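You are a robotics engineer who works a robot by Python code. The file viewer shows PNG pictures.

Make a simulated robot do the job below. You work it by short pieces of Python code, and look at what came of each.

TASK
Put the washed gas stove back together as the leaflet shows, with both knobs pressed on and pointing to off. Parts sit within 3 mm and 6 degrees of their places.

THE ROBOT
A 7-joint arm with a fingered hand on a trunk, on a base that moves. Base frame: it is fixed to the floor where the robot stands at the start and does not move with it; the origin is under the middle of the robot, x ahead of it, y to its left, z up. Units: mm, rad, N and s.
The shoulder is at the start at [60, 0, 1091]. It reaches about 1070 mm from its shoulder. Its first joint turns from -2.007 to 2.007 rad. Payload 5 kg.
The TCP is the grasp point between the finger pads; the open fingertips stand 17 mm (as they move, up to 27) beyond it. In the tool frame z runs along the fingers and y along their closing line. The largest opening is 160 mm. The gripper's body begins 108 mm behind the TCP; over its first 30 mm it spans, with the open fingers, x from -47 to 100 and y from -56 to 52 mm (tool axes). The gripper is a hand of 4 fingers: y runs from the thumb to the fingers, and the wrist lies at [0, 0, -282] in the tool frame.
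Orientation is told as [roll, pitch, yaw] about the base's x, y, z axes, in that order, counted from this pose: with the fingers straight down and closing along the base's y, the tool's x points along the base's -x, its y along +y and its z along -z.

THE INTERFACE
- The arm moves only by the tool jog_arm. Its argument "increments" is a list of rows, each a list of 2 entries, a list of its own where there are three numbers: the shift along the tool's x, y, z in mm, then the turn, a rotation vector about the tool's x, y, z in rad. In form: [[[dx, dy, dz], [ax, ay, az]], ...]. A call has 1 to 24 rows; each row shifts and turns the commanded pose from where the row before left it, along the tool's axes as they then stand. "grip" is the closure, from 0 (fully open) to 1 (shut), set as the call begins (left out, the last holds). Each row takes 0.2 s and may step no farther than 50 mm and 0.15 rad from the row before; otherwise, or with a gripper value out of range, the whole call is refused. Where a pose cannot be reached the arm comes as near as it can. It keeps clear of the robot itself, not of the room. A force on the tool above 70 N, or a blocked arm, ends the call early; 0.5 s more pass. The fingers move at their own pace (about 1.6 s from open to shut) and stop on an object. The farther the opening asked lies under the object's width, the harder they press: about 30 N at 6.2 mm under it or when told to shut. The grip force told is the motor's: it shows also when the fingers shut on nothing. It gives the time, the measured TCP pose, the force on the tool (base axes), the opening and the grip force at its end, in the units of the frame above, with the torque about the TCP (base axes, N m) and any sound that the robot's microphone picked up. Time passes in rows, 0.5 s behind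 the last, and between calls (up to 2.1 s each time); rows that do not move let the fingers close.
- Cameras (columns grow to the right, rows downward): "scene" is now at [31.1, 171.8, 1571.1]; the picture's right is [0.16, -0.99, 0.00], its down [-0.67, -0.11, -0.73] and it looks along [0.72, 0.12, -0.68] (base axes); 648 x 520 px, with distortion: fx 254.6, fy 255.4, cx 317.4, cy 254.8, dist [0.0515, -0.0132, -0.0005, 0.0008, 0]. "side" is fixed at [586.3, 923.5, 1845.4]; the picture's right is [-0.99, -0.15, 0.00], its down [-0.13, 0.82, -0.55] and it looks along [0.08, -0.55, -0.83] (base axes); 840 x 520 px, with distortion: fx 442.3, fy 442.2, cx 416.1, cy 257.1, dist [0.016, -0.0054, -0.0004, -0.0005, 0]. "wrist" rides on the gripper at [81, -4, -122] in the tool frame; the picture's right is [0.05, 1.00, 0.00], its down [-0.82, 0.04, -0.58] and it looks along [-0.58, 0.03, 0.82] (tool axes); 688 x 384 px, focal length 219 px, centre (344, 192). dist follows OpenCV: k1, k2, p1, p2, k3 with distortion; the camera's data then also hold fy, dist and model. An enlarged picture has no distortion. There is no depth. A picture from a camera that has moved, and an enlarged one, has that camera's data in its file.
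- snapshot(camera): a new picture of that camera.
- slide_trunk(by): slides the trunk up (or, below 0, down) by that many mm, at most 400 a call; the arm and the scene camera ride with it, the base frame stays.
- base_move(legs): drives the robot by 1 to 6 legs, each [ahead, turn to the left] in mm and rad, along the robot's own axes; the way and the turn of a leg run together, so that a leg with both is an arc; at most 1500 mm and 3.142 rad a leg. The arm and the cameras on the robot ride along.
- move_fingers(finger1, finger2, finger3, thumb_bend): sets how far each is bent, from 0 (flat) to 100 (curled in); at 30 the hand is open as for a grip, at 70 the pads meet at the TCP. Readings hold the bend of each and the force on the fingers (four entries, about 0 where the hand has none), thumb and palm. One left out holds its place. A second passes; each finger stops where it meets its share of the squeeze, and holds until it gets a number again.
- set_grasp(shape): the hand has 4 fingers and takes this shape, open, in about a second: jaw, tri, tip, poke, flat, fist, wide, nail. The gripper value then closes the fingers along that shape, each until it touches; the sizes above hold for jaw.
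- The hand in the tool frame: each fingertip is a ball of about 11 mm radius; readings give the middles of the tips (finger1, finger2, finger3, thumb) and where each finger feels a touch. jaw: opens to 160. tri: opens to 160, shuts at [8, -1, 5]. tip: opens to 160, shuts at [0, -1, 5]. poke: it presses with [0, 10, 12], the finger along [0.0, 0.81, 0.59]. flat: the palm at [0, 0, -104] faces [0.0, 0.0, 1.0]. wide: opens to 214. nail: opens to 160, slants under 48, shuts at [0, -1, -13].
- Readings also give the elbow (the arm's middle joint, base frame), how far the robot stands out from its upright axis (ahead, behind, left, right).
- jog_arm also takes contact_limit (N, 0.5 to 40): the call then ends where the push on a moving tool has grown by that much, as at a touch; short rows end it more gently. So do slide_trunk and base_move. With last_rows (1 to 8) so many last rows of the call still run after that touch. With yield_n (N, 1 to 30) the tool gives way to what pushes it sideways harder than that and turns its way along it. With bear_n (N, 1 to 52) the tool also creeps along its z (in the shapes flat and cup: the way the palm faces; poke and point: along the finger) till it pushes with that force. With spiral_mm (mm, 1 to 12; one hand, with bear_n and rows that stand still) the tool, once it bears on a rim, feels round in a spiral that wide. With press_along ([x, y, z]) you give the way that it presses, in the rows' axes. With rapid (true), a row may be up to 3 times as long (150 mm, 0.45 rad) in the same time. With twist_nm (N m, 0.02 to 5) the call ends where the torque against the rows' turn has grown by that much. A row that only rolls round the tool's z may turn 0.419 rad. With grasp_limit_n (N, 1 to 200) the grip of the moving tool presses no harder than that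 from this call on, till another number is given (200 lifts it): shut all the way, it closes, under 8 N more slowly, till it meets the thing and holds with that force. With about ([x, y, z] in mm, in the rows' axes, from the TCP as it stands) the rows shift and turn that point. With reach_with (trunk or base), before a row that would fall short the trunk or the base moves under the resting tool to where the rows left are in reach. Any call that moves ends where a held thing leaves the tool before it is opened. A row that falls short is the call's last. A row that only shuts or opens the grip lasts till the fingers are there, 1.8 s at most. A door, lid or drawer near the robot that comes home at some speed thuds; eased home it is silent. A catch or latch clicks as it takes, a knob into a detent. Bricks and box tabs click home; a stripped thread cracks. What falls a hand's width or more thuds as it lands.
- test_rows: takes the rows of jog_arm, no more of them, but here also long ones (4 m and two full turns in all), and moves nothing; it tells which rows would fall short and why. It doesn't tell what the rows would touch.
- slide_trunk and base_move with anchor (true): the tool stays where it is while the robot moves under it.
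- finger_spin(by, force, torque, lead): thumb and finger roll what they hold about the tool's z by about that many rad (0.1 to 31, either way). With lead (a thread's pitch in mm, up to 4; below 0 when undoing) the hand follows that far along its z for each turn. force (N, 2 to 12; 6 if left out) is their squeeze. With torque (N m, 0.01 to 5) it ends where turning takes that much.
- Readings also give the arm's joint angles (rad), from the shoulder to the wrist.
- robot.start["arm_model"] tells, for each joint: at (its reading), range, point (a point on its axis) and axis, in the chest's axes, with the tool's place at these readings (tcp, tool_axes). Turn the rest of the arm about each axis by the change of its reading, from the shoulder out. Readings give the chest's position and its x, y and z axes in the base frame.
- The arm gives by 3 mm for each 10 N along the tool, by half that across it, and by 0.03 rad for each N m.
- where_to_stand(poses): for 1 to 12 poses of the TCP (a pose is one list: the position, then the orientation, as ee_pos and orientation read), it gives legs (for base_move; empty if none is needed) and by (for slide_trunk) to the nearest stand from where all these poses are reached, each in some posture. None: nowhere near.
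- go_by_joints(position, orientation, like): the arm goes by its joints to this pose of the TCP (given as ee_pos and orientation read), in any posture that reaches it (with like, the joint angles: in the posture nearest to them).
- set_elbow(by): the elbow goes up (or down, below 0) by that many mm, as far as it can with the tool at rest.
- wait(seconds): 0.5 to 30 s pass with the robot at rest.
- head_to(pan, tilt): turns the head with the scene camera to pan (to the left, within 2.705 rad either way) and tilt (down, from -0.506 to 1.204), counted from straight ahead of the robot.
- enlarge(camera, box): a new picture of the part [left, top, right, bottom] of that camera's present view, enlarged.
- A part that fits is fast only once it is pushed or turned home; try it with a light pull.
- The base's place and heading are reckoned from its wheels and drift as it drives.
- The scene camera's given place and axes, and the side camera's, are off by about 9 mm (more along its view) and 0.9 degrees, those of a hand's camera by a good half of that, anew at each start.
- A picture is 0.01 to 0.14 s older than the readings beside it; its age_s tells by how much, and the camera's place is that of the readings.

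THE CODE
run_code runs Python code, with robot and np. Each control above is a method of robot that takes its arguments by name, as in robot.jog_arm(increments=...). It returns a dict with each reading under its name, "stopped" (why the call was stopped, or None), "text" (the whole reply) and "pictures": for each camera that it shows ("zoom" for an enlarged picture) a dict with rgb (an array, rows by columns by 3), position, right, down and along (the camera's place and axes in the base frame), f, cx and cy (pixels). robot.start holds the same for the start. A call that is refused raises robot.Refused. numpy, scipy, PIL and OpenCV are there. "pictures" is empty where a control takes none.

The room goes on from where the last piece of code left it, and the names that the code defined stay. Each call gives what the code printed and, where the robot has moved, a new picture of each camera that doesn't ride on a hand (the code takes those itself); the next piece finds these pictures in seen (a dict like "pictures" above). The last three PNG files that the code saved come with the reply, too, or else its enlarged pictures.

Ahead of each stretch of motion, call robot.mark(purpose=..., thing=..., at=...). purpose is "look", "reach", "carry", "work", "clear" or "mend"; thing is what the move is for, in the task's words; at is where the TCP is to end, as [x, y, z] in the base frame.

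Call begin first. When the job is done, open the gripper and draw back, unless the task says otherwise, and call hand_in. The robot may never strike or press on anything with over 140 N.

Request:
begin()

```text
The code runs in /workdir/runs/start0.
clock: 0.0
ee_pos: [419.5, -157.9, 1187.6]
orientation: [0.0, 0.0, 0.0]
ft_force: [0.4, -0.5, 0.1]
wrist_torque: [0.03, 0.02, 0.02]
gripper_width: 160.1
grip_force: 0.1
shape: jaw
bend: [30.0, 30.0, 30.0, 30.0]
finger forces: [0.0, 0.0, 0.1, 0.0, 0.0, 0.1]
fingertips: [[30.0, 90.5, 7.3], [0.0, 89.6, 6.9], [-29.7, 90.0, 7.8], [-0.2, -92.5, 3.8]]
joint angles: [0.035, -0.115, -0.342, 1.805, -0.572, 1.737, -2.473]
elbow: [50.1, -14.2, 1478.5]
trunk travel left (down, up): [-700.0, 290.0]
robot x, y, heading: [1.9, -1.3, 0.001]
stands out: [487.0, 302.0, 345.0, 345.0]
chest position: [-0.2, 1.3, 1092.2]
chest axes: [[1.0, 0.0, 0.0], [0.0, 1.0, 0.0], [0.0, 0.0, 1.0]]
head pan, tilt: [0.166, 0.749]
at 0 s; pictures: scene, side
```

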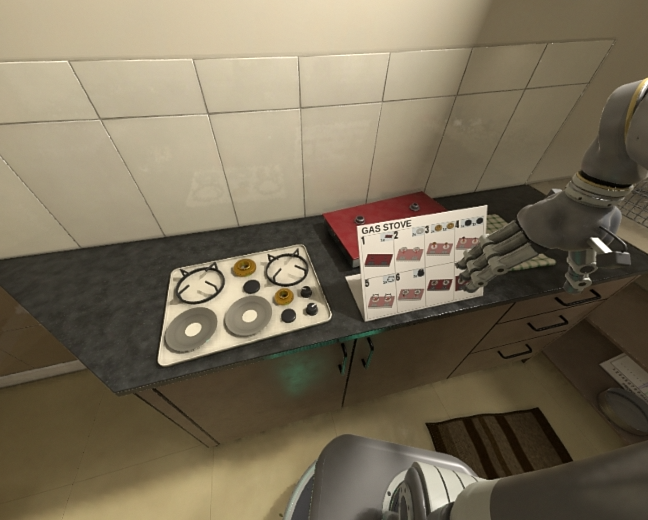

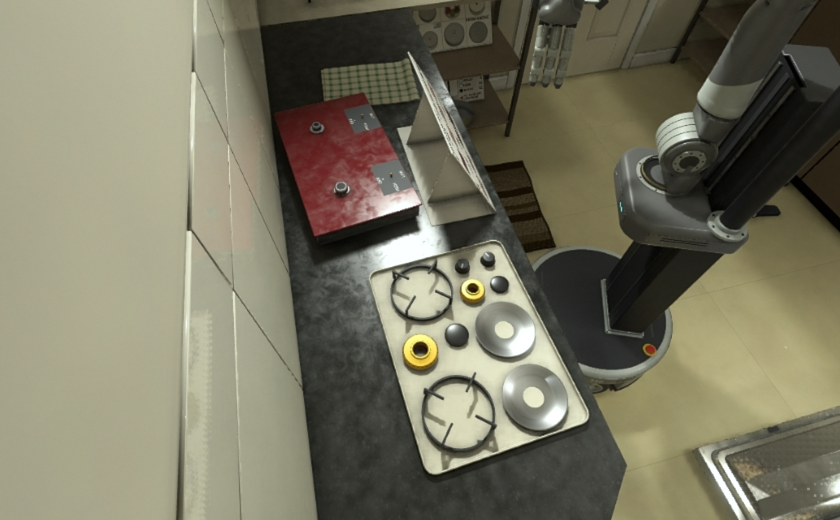

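```python
from PIL import Image
import json
def save(p,name):
    Image.fromarray(np.asarray(p['rgb']).astype(np.uint8)).save(name)
print(robot.start.keys())
print({k:v for k,v in robot.start.items() if k not in('pictures','text')})
for k,v in robot.start['pictures'].items():
    print(k,{a:b for a,b in v.items() if a!='rgb'})
r=robot.enlarge(camera='scene',box=[350,195,500,325]); save(r['pictures']['zoom'],'a.png')
print({a:b for a,b in r['pictures']['zoom'].items() if a!='rgb'}, r['pictures']['zoom']['rgb'].shape)
r=robot.enlarge(camera='scene',box=[355,215,430,280]); save(r['pictures']['zoom'],'b.png')
r=robot.enlarge(camera='scene',box=[420,200,495,265]); save(r['pictures']['zoom'],'c.png')
```

```text
dict_keys(['stopped', 'text', 'clock', 'ee_pos', 'orientation', 'ft_force', 'wrist_torque', 'gripper_width', 'grip_force', 'shape', 'bend', 'finger forces', 'fingertips', 'joint angles', 'elbow', 'trunk travel left (down, up)', 'robot x, y, heading', 'stands out', 'chest position', 'chest axes', 'head pan, tilt', 'pictures', 'arm_model'])
{'stopped': None, 'clock': 0.0, 'ee_pos': [419.5, -157.9, 1187.6], 'orientation': [0.0, 0.0, 0.0], 'ft_force': [0.4, -0.5, 0.1], 'wrist_torque': [0.03, 0.02, 0.02], 'gripper_width': 160.1, 'grip_force': 0.1, 'shape': 'jaw', 'bend': [30.0, 30.0, 30.0, 30.0], 'finger forces': [0.0, 0.0, 0.1, 0.0, 0.0, 0.1], 'fingertips': [[30.0, 90.5, 7.3], [0.0, 89.6, 6.9], [-29.7, 90.0, 7.8], [-0.2, -92.5, 3.8]], 'joint angles': [0.035, -0.115, -0.342, 1.805, -0.572, 1.737, -2.473], 'elbow': [50.1, -14.2, 1478.5], 'trunk travel left (down, up)': [-700.0, 290.0], 'robot x, y, heading': [1.9, -1.3, 0.001], 'stands out': [487.0, 302.0, 345.0, 345.0], 'chest position': [-0.2, 1.3, 1092.2], 'chest axes': [[1.0, 0.0, 0.0], [0.0, 1.0, 0.0], [0.0, 0.0, 1.0]],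 'head pan, tilt': [0.166, 0.749], 'arm_model': {'at': [0.03438, -0.11449, -0.34261, 1.80554, -0.57282, 1.73608, -2.47331], 'range': [[-1.95477, 1.95477], [-0.31416, 2.70526], [-2.56563, 2.56563], [0.03491, 2.56563], [-2.86234, 2.86234], [-2.86234, 2.86234], [-3.00197, 3.00197]], 'point': [[60.0, 0.0, -99.9], [60.0, 0.0, 0.1], [46.7, 0.4, 115.4], [52.3, -13.0, 388.7], [172.8, -61.4, 412.0], [420.0, -157.3, 378.2], [420.0, -157.3, 308.2]], 'axis': [[0.0, 0.0, -1.0], [0.0344, 0.9994, 0.0], [-0.1141, 0.0039, 0.9935], [0.3659, 0.9299, 0.0384], [0.9249, -0.3587, -0.1264], [0.6801, 0.5357, -0.5005], [0.0002, -0.0008, -1.0]], 'slides': [False, False, False, False, False, False, False], 'tcp': [420.1, -157.5, 96.4], 'tool_axes': [[-1.0, 0.0007, -0.0002], [0.0007, 1.0, -0.0008], [0.0002, -0.0008, -1.0]]}}
scene {'position': array([  31.1,  171.8, 1571.1]), 'right': array([ 0.1649, -0.9863,  0.    ]), 'down': array([-0.6713, -0.1122, -0.7326]), 'along': array([ 0.7226,  0.1208, -0.6806]), 'f': 254.6, 'cx': 317.4, 'cy': 254.8, 'fy': 255.4, 'dist': array([ 0.0515, -0.0132, -0.0005,  0.0008,  0.    ]), 'model': 'radial', 'age_s': 0.053}
wrist {'position': array([ 340. , -161.4, 1310.2]), 'right': array([-0.052 ,  0.9987, -0.0012]), 'down': array([0.8142, 0.043 , 0.579 ]), 'along': array([ 0.5783,  0.0291, -0.8153]), 'f': 218.9, 'cx': 344.0, 'cy': 192.0, 'age_s': 0.029}
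side {'position': array([ 586.3,  923.5, 1845.4]), 'right': array([-0.9883, -0.1526,  0.    ]), 'down': array([-0.1271,  0.8228, -0.554 ]), 'along': array([ 0.0846, -0.5475, -0.8325]), 'f': 442.3, 'cx': 416.1, 'cy': 257.1, 'fy': 442.2, 'dist': array([ 0.016 , -0.0054, -0.0004, -0.0005,  0.    ]), 'model': 'radial', 'age_s': 0.114}
{'position': array([  31.1,  171.8, 1571.1]), 'right': array([ 0.1649, -0.9863,  0.    ]), 'down': array([-0.6713, -0.1122, -0.7326]), 'along': array([ 0.7226,  0.1208, -0.6806]), 'f': 1025.7, 'cx': -100.6, 'cy': 238.9, 'age_s': 0.053} (520, 648, 3)
at 0 s; pictures: a.png, b.png, c.png
```

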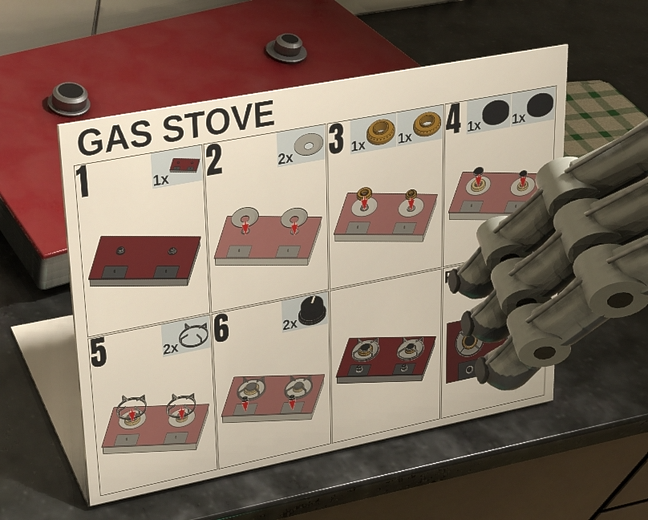

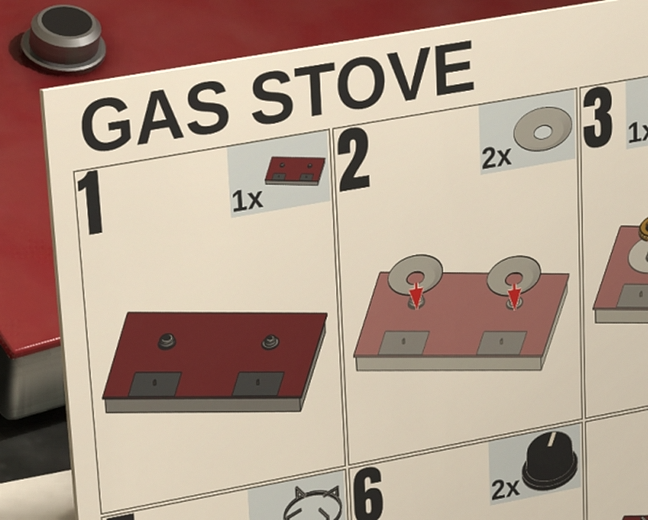

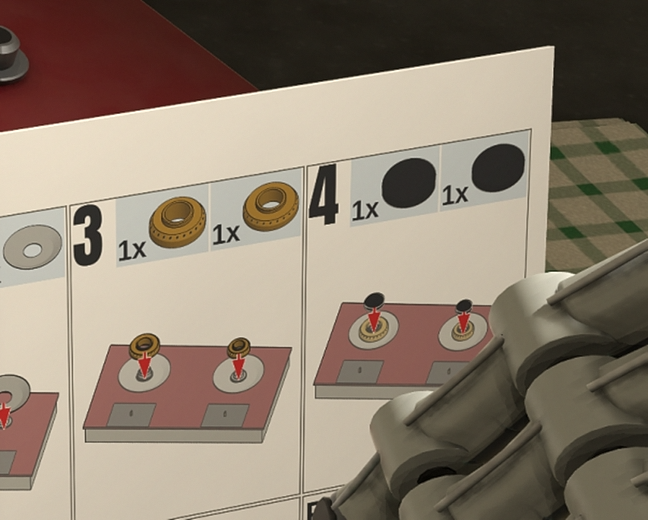

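```python
r=robot.enlarge(camera='scene',box=[360,270,430,322]); save(r['pictures']['zoom'],'a.png')
r=robot.enlarge(camera='scene',box=[420,260,490,312]); save(r['pictures']['zoom'],'b.png')
r=robot.snapshot(camera='wrist'); save(r['pictures']['wrist'],'c.png')
```

```text
at 0 s; pictures: a.png, b.png, c.png
```

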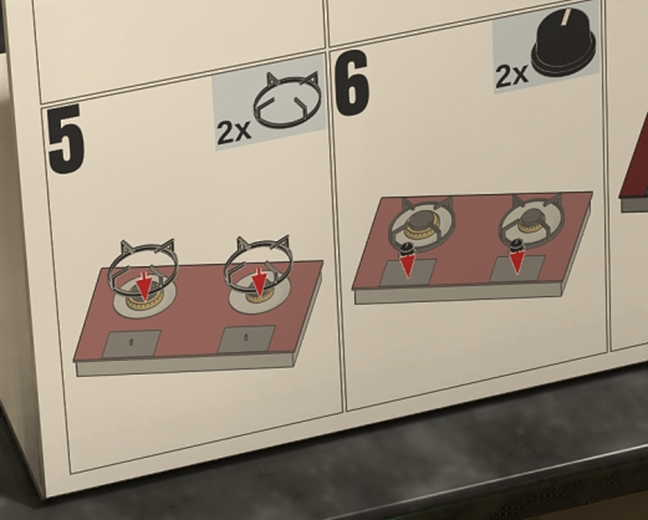

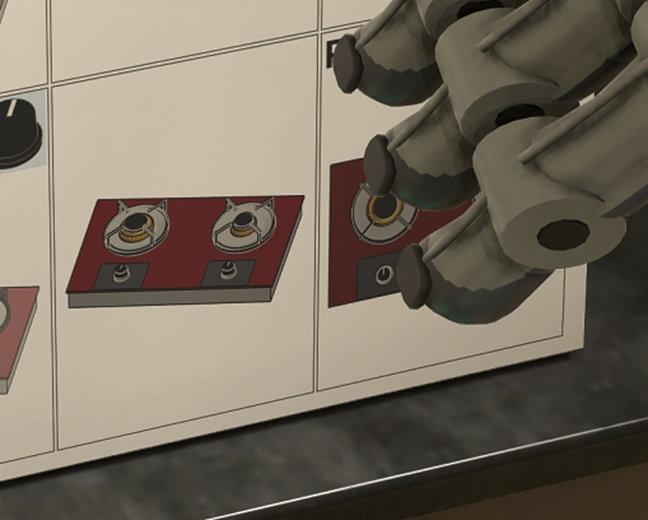

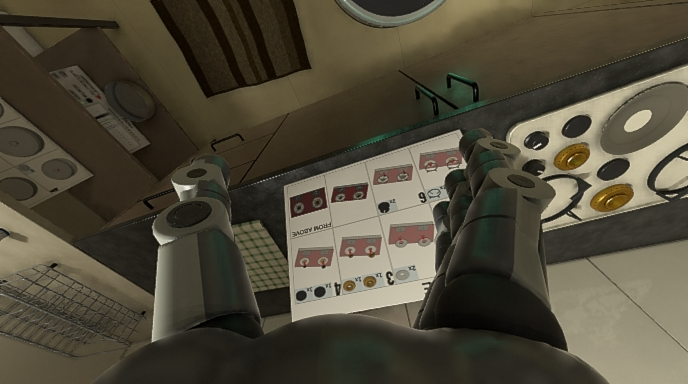

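```python
r=robot.enlarge(camera='side',box=[260,80,440,250]); save(r['pictures']['zoom'],'a.png')
r=robot.enlarge(camera='side',box=[360,230,600,480]); save(r['pictures']['zoom'],'b.png')
r=robot.enlarge(camera='scene',box=[150,235,340,375]); save(r['pictures']['zoom'],'c.png')
```

```text
at 0 s; pictures: a.png, b.png, c.png
```

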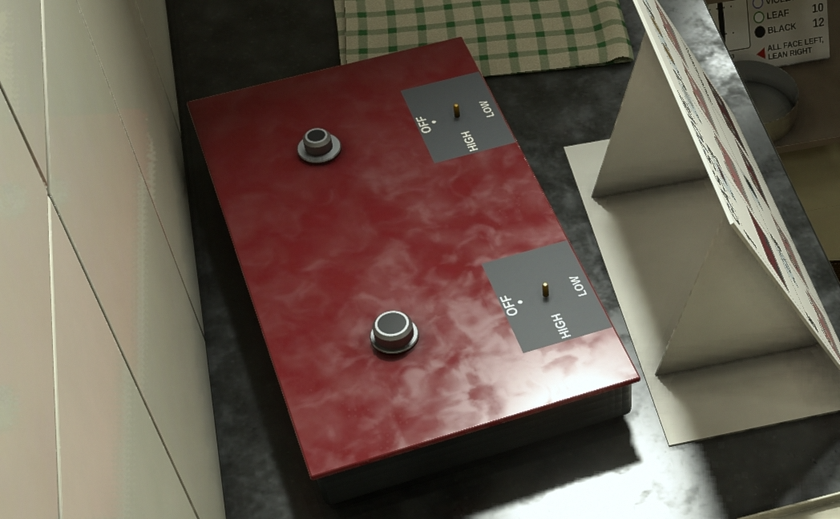

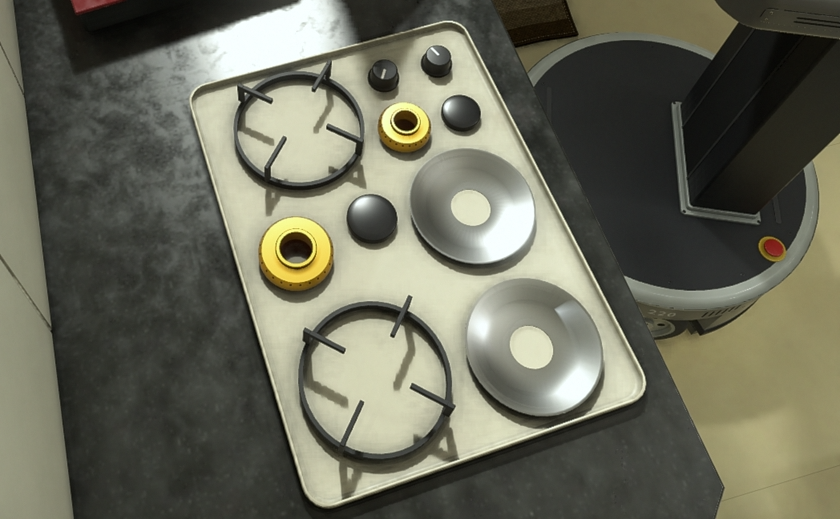

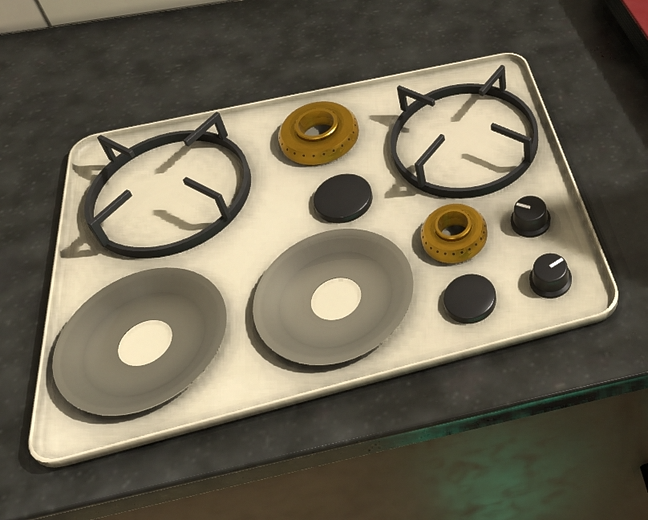

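```python
r=robot.enlarge(camera='wrist',box=[280,175,380,240]); 
Image.fromarray(r['pictures']['zoom']['rgb'][::-1,::-1]).save('a.png')
r=robot.enlarge(camera='side',box=[360,155,425,200]); save(r['pictures']['zoom'],'b.png')
r=robot.enlarge(camera='side',box=[335,98,400,143]); save(r['pictures']['zoom'],'c.png')
```

```text
at 0 s; pictures: a.png, b.png, c.png
```

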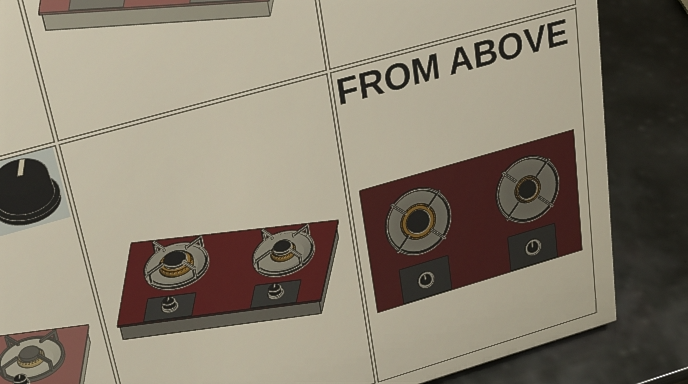

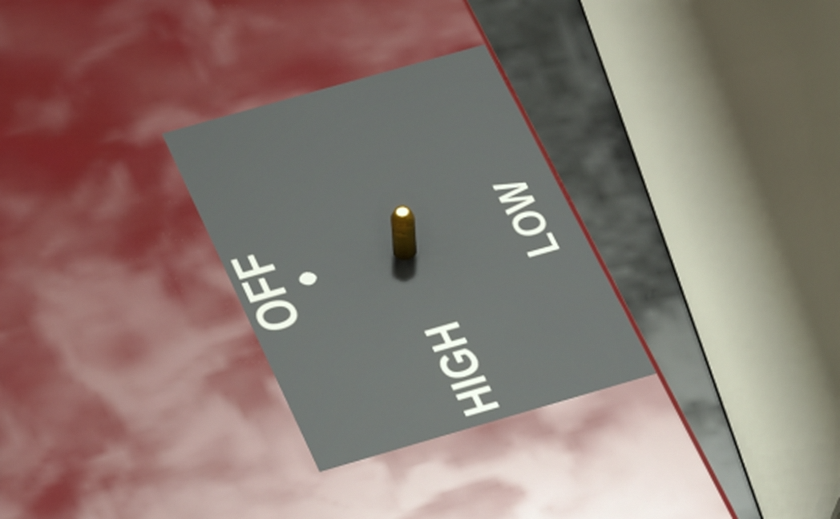

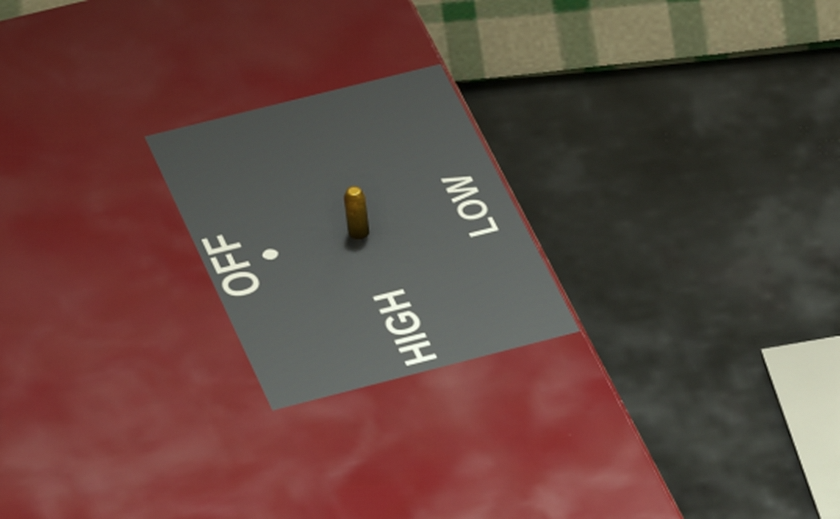

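```python
r=robot.enlarge(camera='wrist',box=[286,184,334,224]); 
Image.fromarray(r['pictures']['zoom']['rgb'][::-1,::-1]).resize((1376,768),Image.LANCZOS).save('a.png')
r=robot.enlarge(camera='side',box=[300,162,385,215]); save(r['pictures']['zoom'],'b.png')
r=robot.enlarge(camera='scene',box=[340,190,440,240]); save(r['pictures']['zoom'],'c.png')
```

```text
at 0 s; pictures: a.png, b.png, c.png
```

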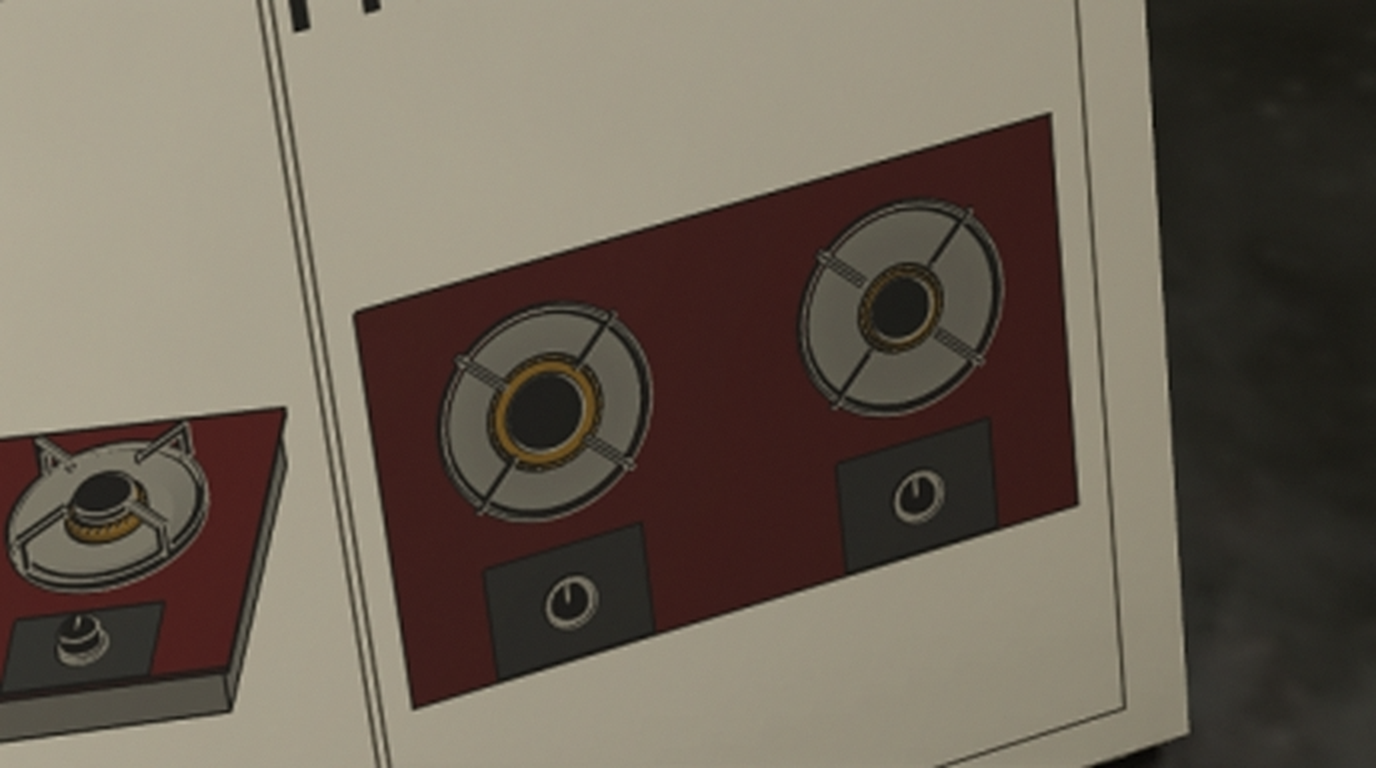

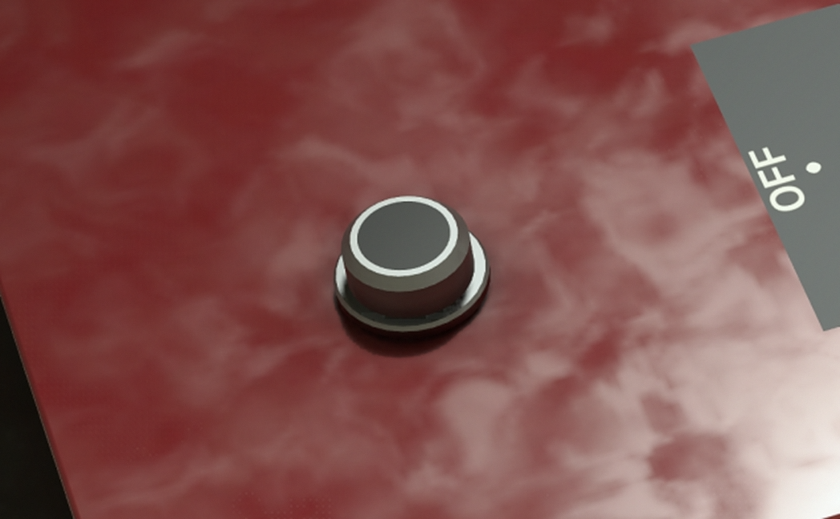

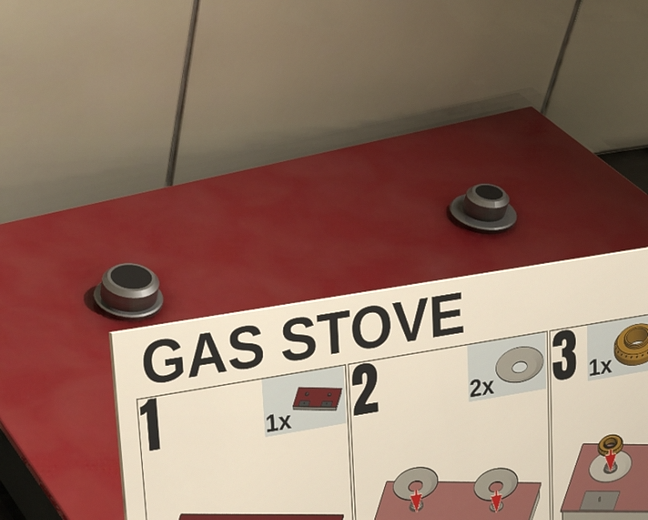

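```python
import cv2, pickle
from scipy.spatial.transform import Rotation as Rot
from scipy.optimize import least_squares
np.set_printoptions(precision=1,suppress=True,linewidth=160)
def camR(p):
    R=np.array([p['right'],p['down'],p['along']],float)
    U,S,Vt=np.linalg.svd(R); return U@Vt
def ray(p,uv):
    uv=np.atleast_2d(np.array(uv,float))
    fy=p.get('fy',p['f'])
    if 'dist' in p and p['dist'] is not None:
        K=np.array([[p['f'],0,p['cx']],[0,fy,p['cy']],[0,0,1]])
        n=cv2.undistortPoints(uv.reshape(-1,1,2),K,np.array(p['dist'],float)).reshape(-1,2)
    else:
        n=np.c_[(uv[:,0]-p['cx'])/p['f'],(uv[:,1]-p['cy'])/fy]
    d=np.c_[n,np.ones(len(n))]@camR(p)
    return d/np.linalg.norm(d,axis=1)[:,None]
def proj(p,X):
    X=np.atleast_2d(np.array(X,float))
    c=(X-np.array(p['position']))@camR(p).T
    fy=p.get('fy',p['f'])
    if 'dist' in p and p['dist'] is not None:
        K=np.array([[p['f'],0,p['cx']],[0,fy,p['cy']],[0,0,1]])
        return cv2.projectPoints(c,np.zeros(3),np.zeros(3),K,np.array(p['dist'],float))[0].reshape(-1,2)
    return np.c_[p['f']*c[:,0]/c[:,2]+p['cx'],fy*c[:,1]/c[:,2]+p['cy']]
def onz(p,uv,z):
    d=ray(p,uv); o=np.array(p['position'])
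    return o+d*((z-o[2])/d[:,2])[:,None]
def tri(obs):
    A=np.zeros((3,3));b=np.zeros(3);L=[]
    for p,uv in obs:
        d=ray(p,uv)[0];o=np.array(p['position']);M=np.eye(3)-np.outer(d,d);A+=M;b+=M@o;L.append((M,o))
    X=np.linalg.solve(A,b)
    return X,[round(float(np.linalg.norm(M@(X-o))),1) for M,o in L]
def zoom(cam,box):
    return robot.enlarge(camera=cam,box=[int(round(x)) for x in box])['pictures']['zoom']
S0=robot.start['pictures']
Z={}
Z['side_stove']=zoom('side',[260,80,440,250])
Z['side_tray']=zoom('side',[360,230,600,480])
Z['scene_tray']=zoom('scene',[150,235,340,375])
Z['scene_stove']=zoom('scene',[340,190,440,240])
Z['scene_leaf']=zoom('scene',[350,195,500,325])
pts={'panA':((531,347),(145,343)),'panB':((470,208),(336,299)),'burnL':((296,246),(317,122)),'burnS':((405,119),(453,223)),
'capL':((372,216),(343,196)),'capS':((461,111),(470,296)),'knob1':((383,72),(531,209)),'knob2':((436,57),(552,269))}
for k,(a,b) in pts.items():
    print(k,*tri([(Z['side_tray'],a),(Z['scene_tray'],b)]))
print('seatL',*tri([(Z['side_stove'],(392,323)),(Z['scene_stove'],(131,276))]))
print('seatR',*tri([(Z['side_stove'],(317,135)),(Z['scene_stove'],(487,191))]))
print('corner BR',*tri([(Z['side_stove'],(187,103)),(Z['scene_stove'],(531,107))]))
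print('leaf TL',*tri([(Z['side_stove'],(731,222)),(Z['scene_leaf'],(59,124))]))
```

```text
panA [378.8 608.5 880.1] [0.6, 0.6]
panB [449.  459.9 879.6] [1.6, 1.6]
burnL [636.5 546.1 908.6] [2.4, 2.4]
burnS [532.9 369.6 904.6] [1.7, 1.7]
capL [558.4 491.4 890.6] [1.8, 1.8]
capS [466.7 337.9 887.6] [2.2, 2.2]
knob1 [565.7 302.  897.7] [3.5, 3.5]
knob2 [502.3 269.  895.1] [2.7, 2.7]
seatL [911.3 146.5 969.4] [5.5, 5.5]
seatR [1042.8  -80.8  972.2] [6.4, 6.4]
corner BR [1197.8 -132.5  952.4] [7.8, 7.8]
leaf TL [ 623.1  159.3 1137.4] [3.4, 3.4]
at 0 s; pictures: 019_zoom.png, 020_zoom.png, 021_zoom.png
```

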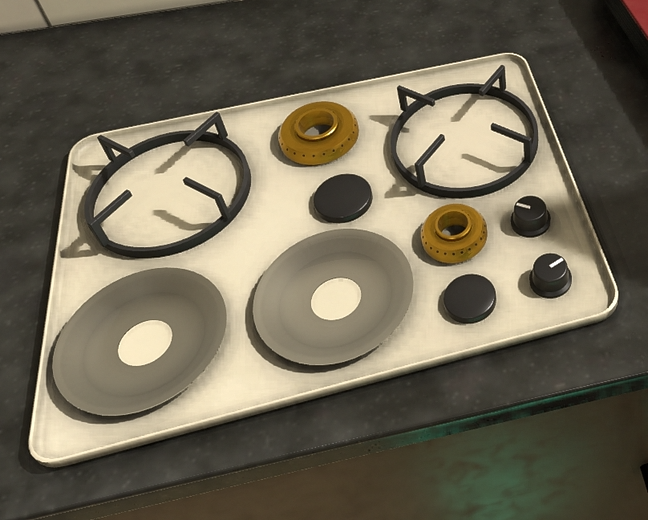

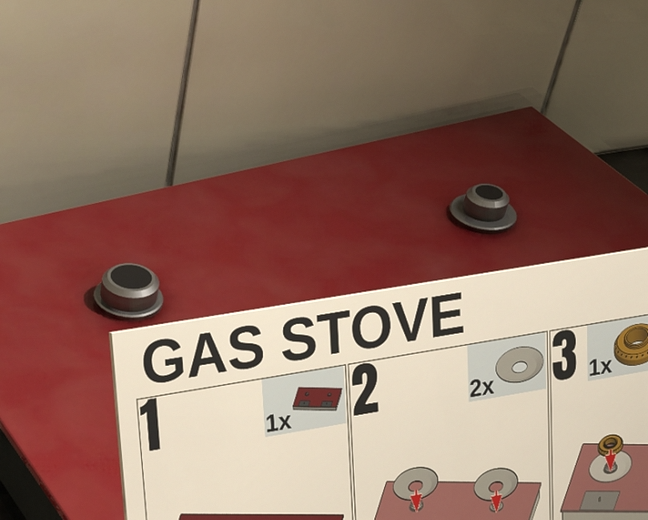

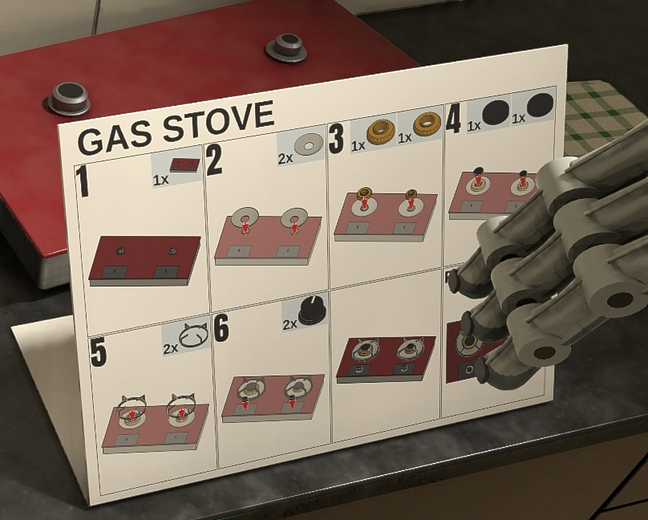

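```python
def zoomat(cam,X,half,p0=None):
    p0=p0 or S0[cam]
    c=proj(p0,X)[0]
    H,W=p0['rgb'].shape[:2]
    hw=half*W/H
    return zoom(cam,[c[0]-hw,c[1]-half,c[0]+hw,c[1]+half])
def tile(ps,name,cols=2):
    ims=[p['rgb'] if isinstance(p,dict) else p for p in ps]
    h=max(i.shape[0] for i in ims);w=max(i.shape[1] for i in ims)
    rows=(len(ims)+cols-1)//cols
    out=np.zeros((h*rows,w*cols,3),np.uint8)
    for k,i in enumerate(ims):
        out[(k//cols)*h:(k//cols)*h+i.shape[0],(k%cols)*w:(k%cols)*w+i.shape[1]]=i
    Image.fromarray(out).save(name)
P0={'panA':[379,608,885],'panB':[449,460,885],'grA':[520,690,895],'grB':[690,390,895],'burnL':[636,546,895],'burnS':[533,370,895],'capL':[558,491,885],'capS':[467,338,885],'knob1':[566,302,890],'knob2':[502,269,890]}
for k,X in P0.items():
    Z['side_'+k]=zoomat('side',X,50 if k[:2] in('gr','pa') else 43)
    Z['scene_'+k]=zoomat('scene',X,43)
tile([Z['side_panA'],Z['scene_panA'],Z['side_panB'],Z['scene_panB']],'a.png')
tile([Z['side_grA'],Z['scene_grA'],Z['side_grB'],Z['scene_grB']],'b.png')
tile([Z['side_burnL'],Z['scene_burnL'],Z['side_knob1'],Z['scene_knob1']],'c.png')
```

```text
at 0 s; pictures: a.png, b.png, c.png
```

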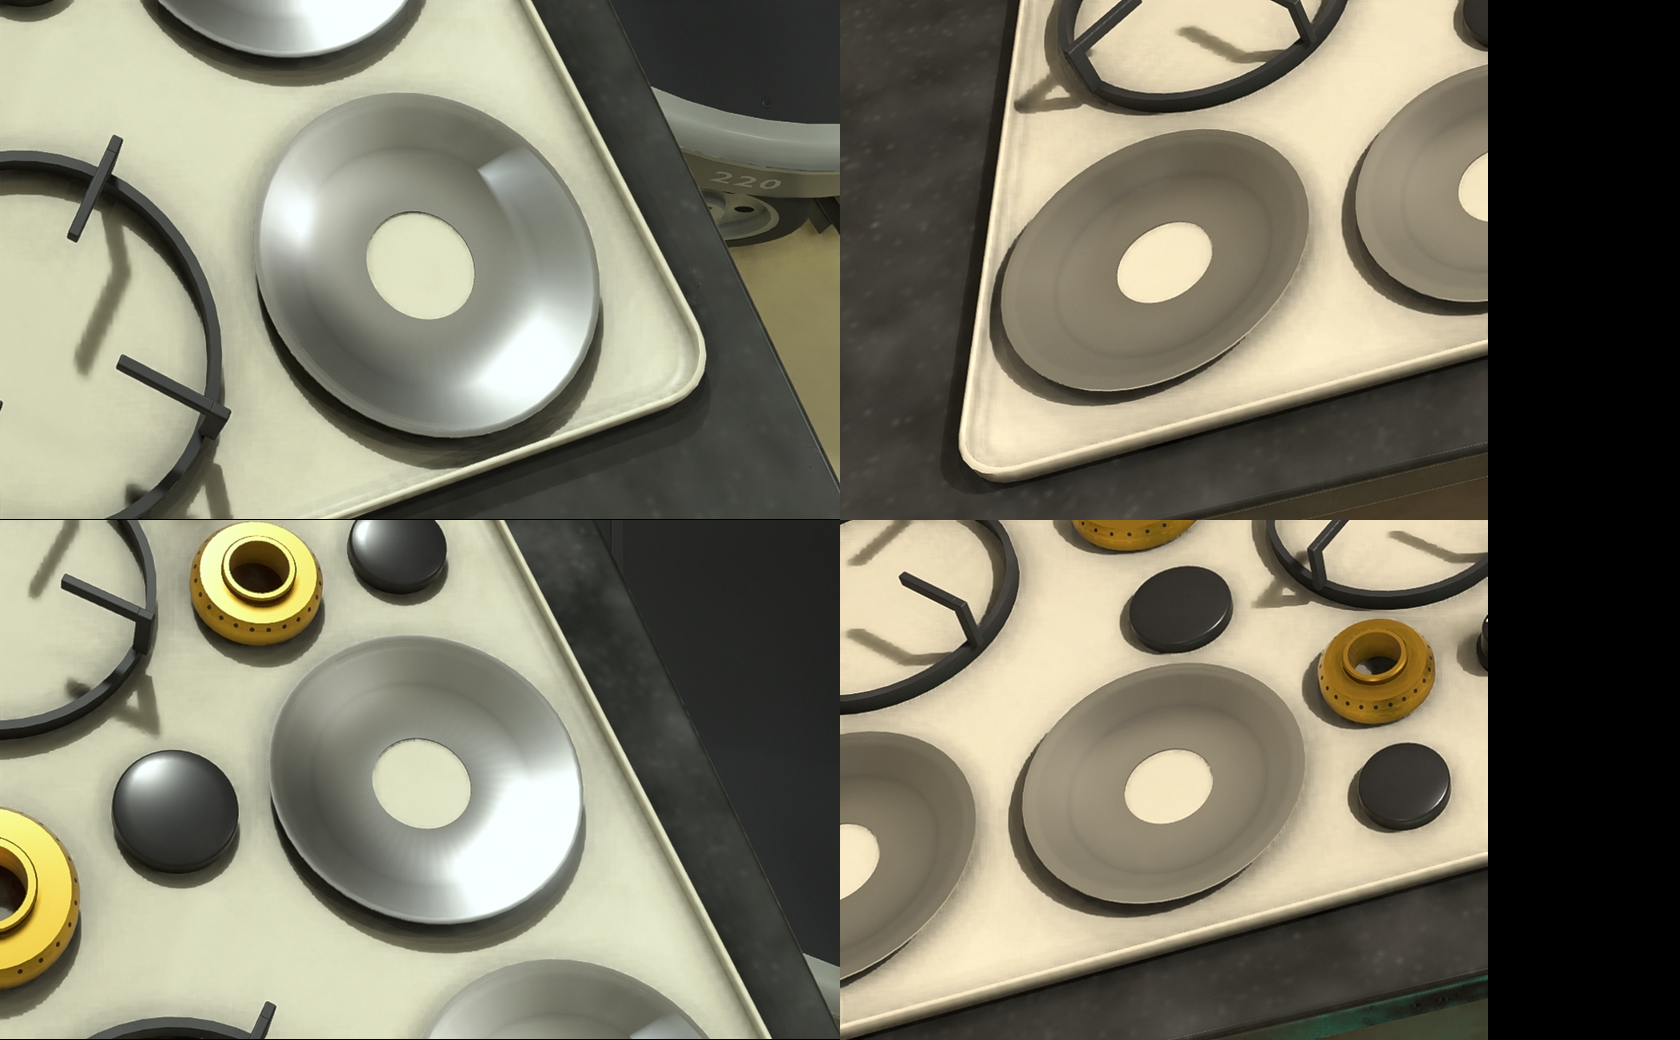

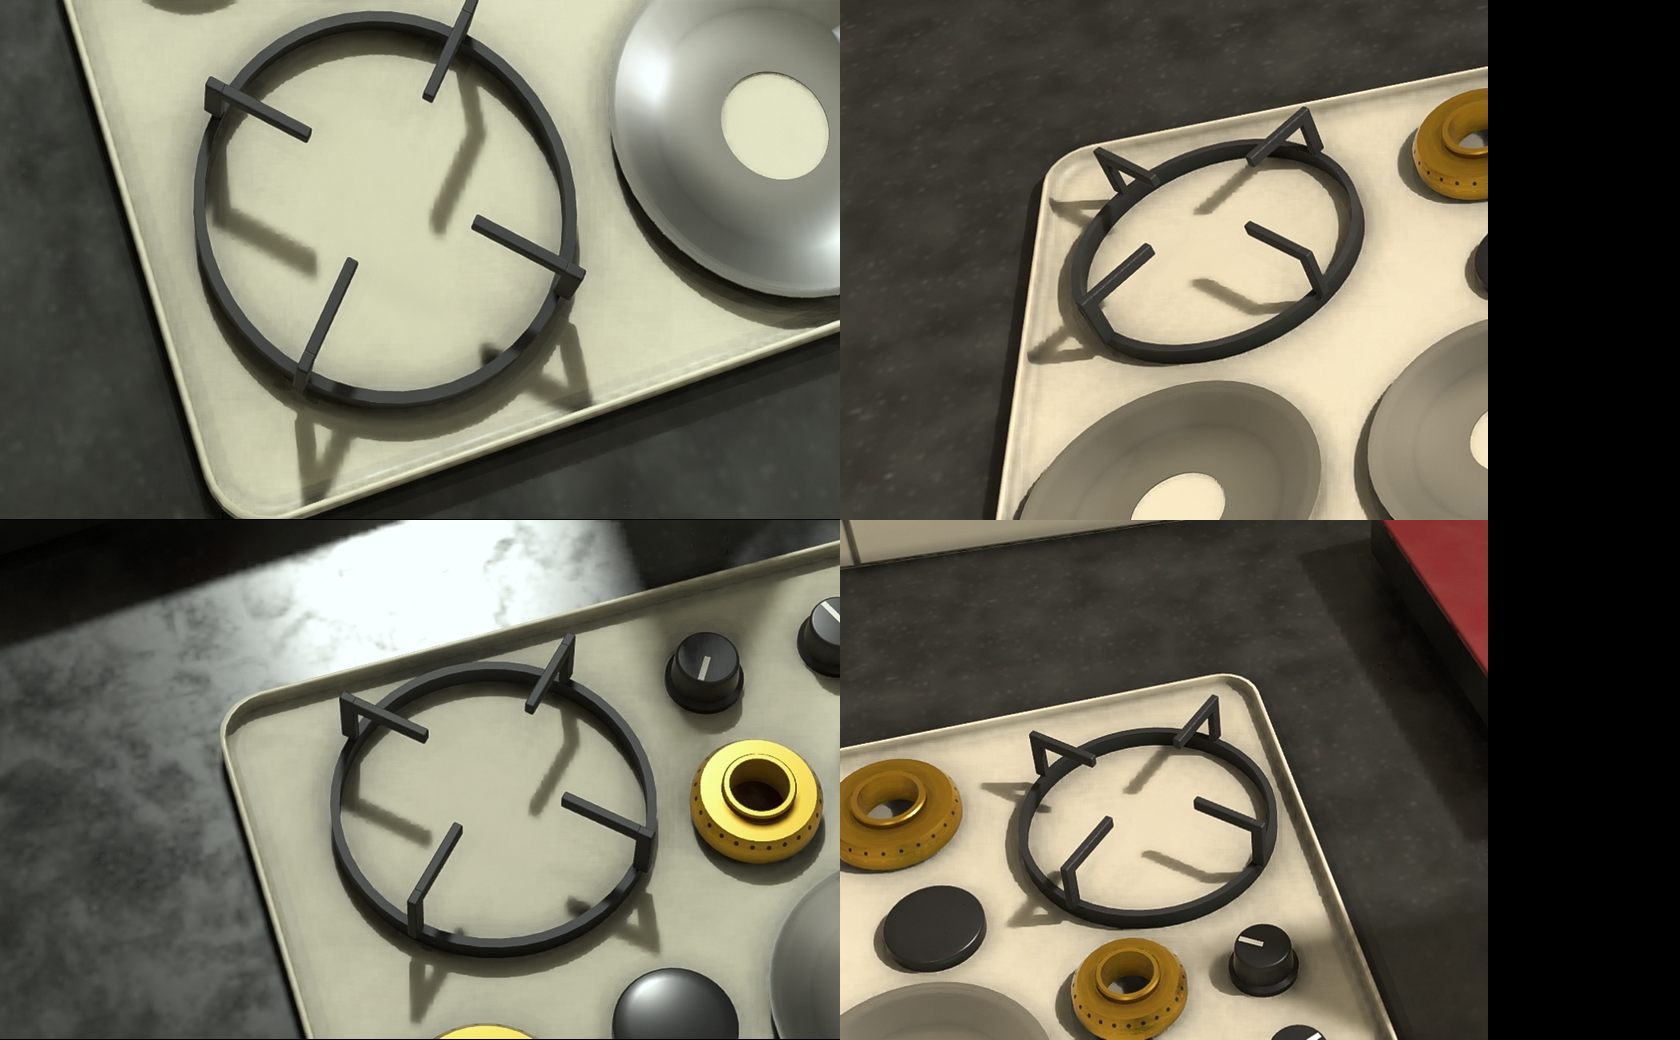

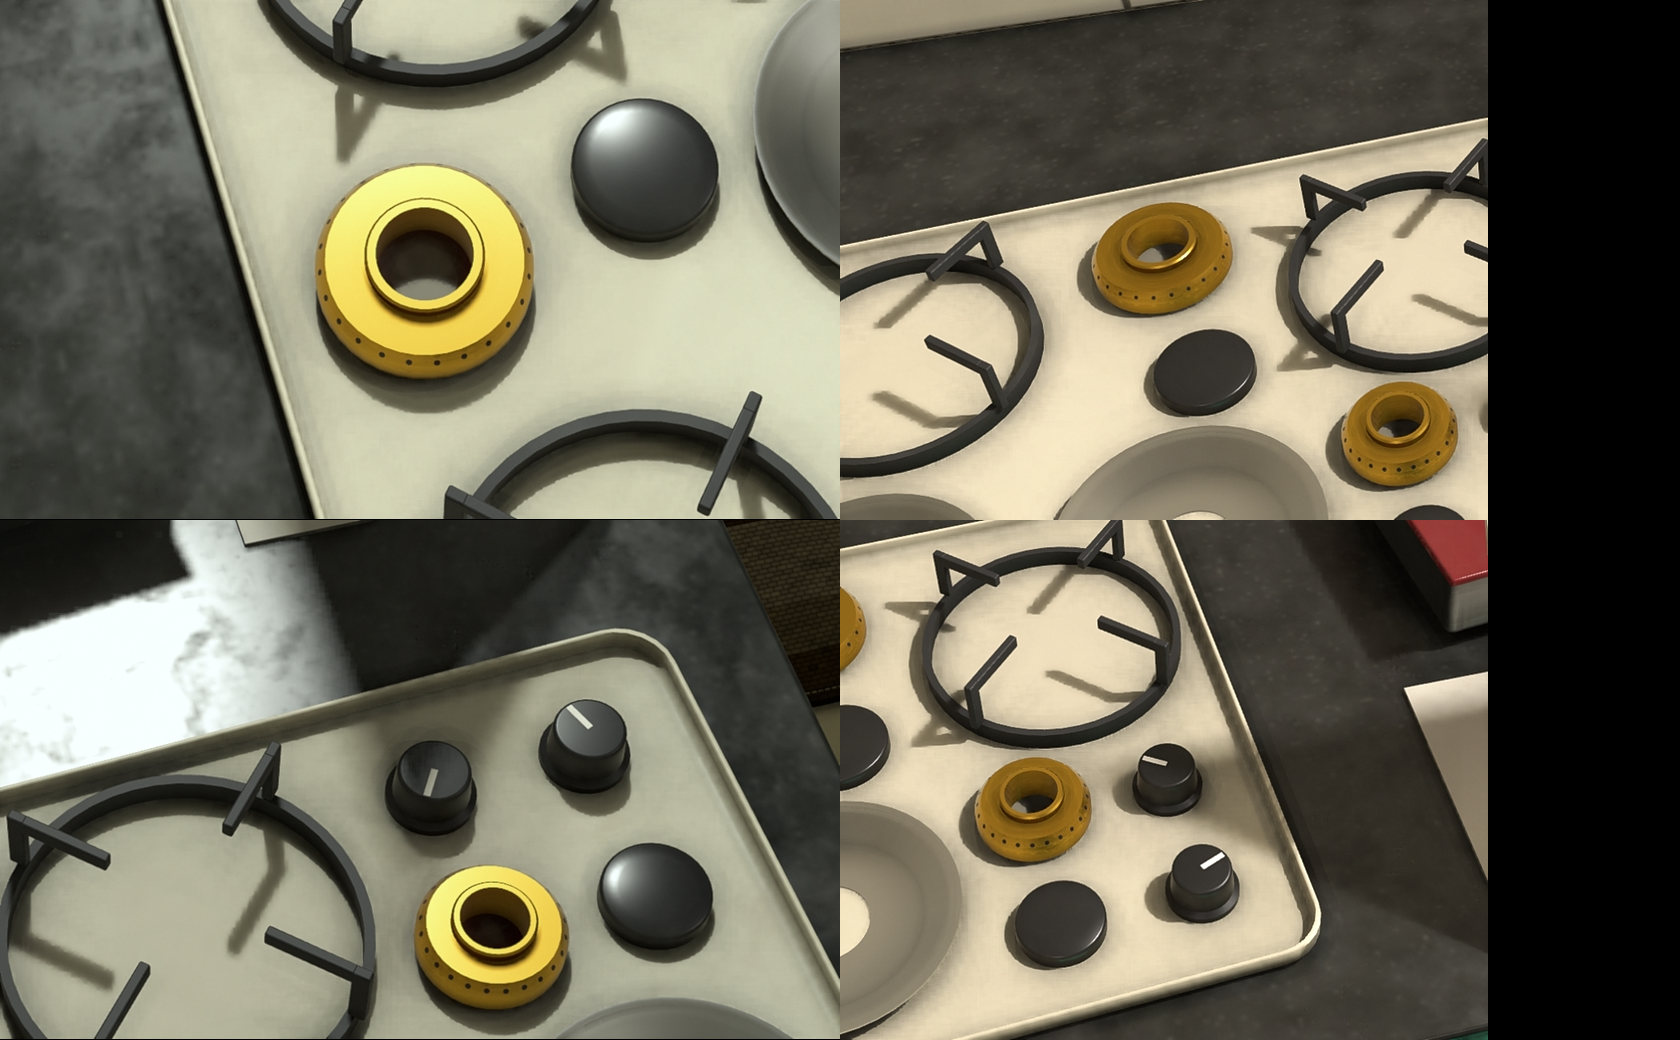

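```python
Z['w_tray1']=zoom('wrist',[500,100,643,220])
Z['w_tray2']=zoom('wrist',[580,60,688,200])
Z['w_leaf']=zoom('wrist',[270,120,480,330])
Z['side_hand']=zoom('side',[500,0,640,100])
Z['scene_hand']=zoom('scene',[445,200,625,310])
Z['side_leaf']=zoom('side',[380,40,520,235])
tile([Z['w_tray1'],Z['w_tray2'],Z['w_leaf']],'a.png')
def draw(p,X,col=(255,0,0),im=None,r=2):
    im=p['rgb'].copy() if im is None else im
    for u,v in proj(p,X):
        if abs(u)<5000 and abs(v)<5000: cv2.circle(im,(int(round(u*16)),int(round(v*16))),int(r*16),col,-1,cv2.LINE_AA,4)
    return im
R0=np.diag([-1.,1,-1])
def Rof(o): return Rot.from_euler('xyz',o).as_matrix()@R0
st=robot.start
tips=np.array(st['ee_pos'])+np.array(st['fingertips'])@Rof(st['orientation']).T
tile([draw(Z['side_hand'],tips),draw(Z['scene_hand'],tips),Z['side_leaf']],'b.png')
```

```text
at 0 s; pictures: a.png, b.png
```

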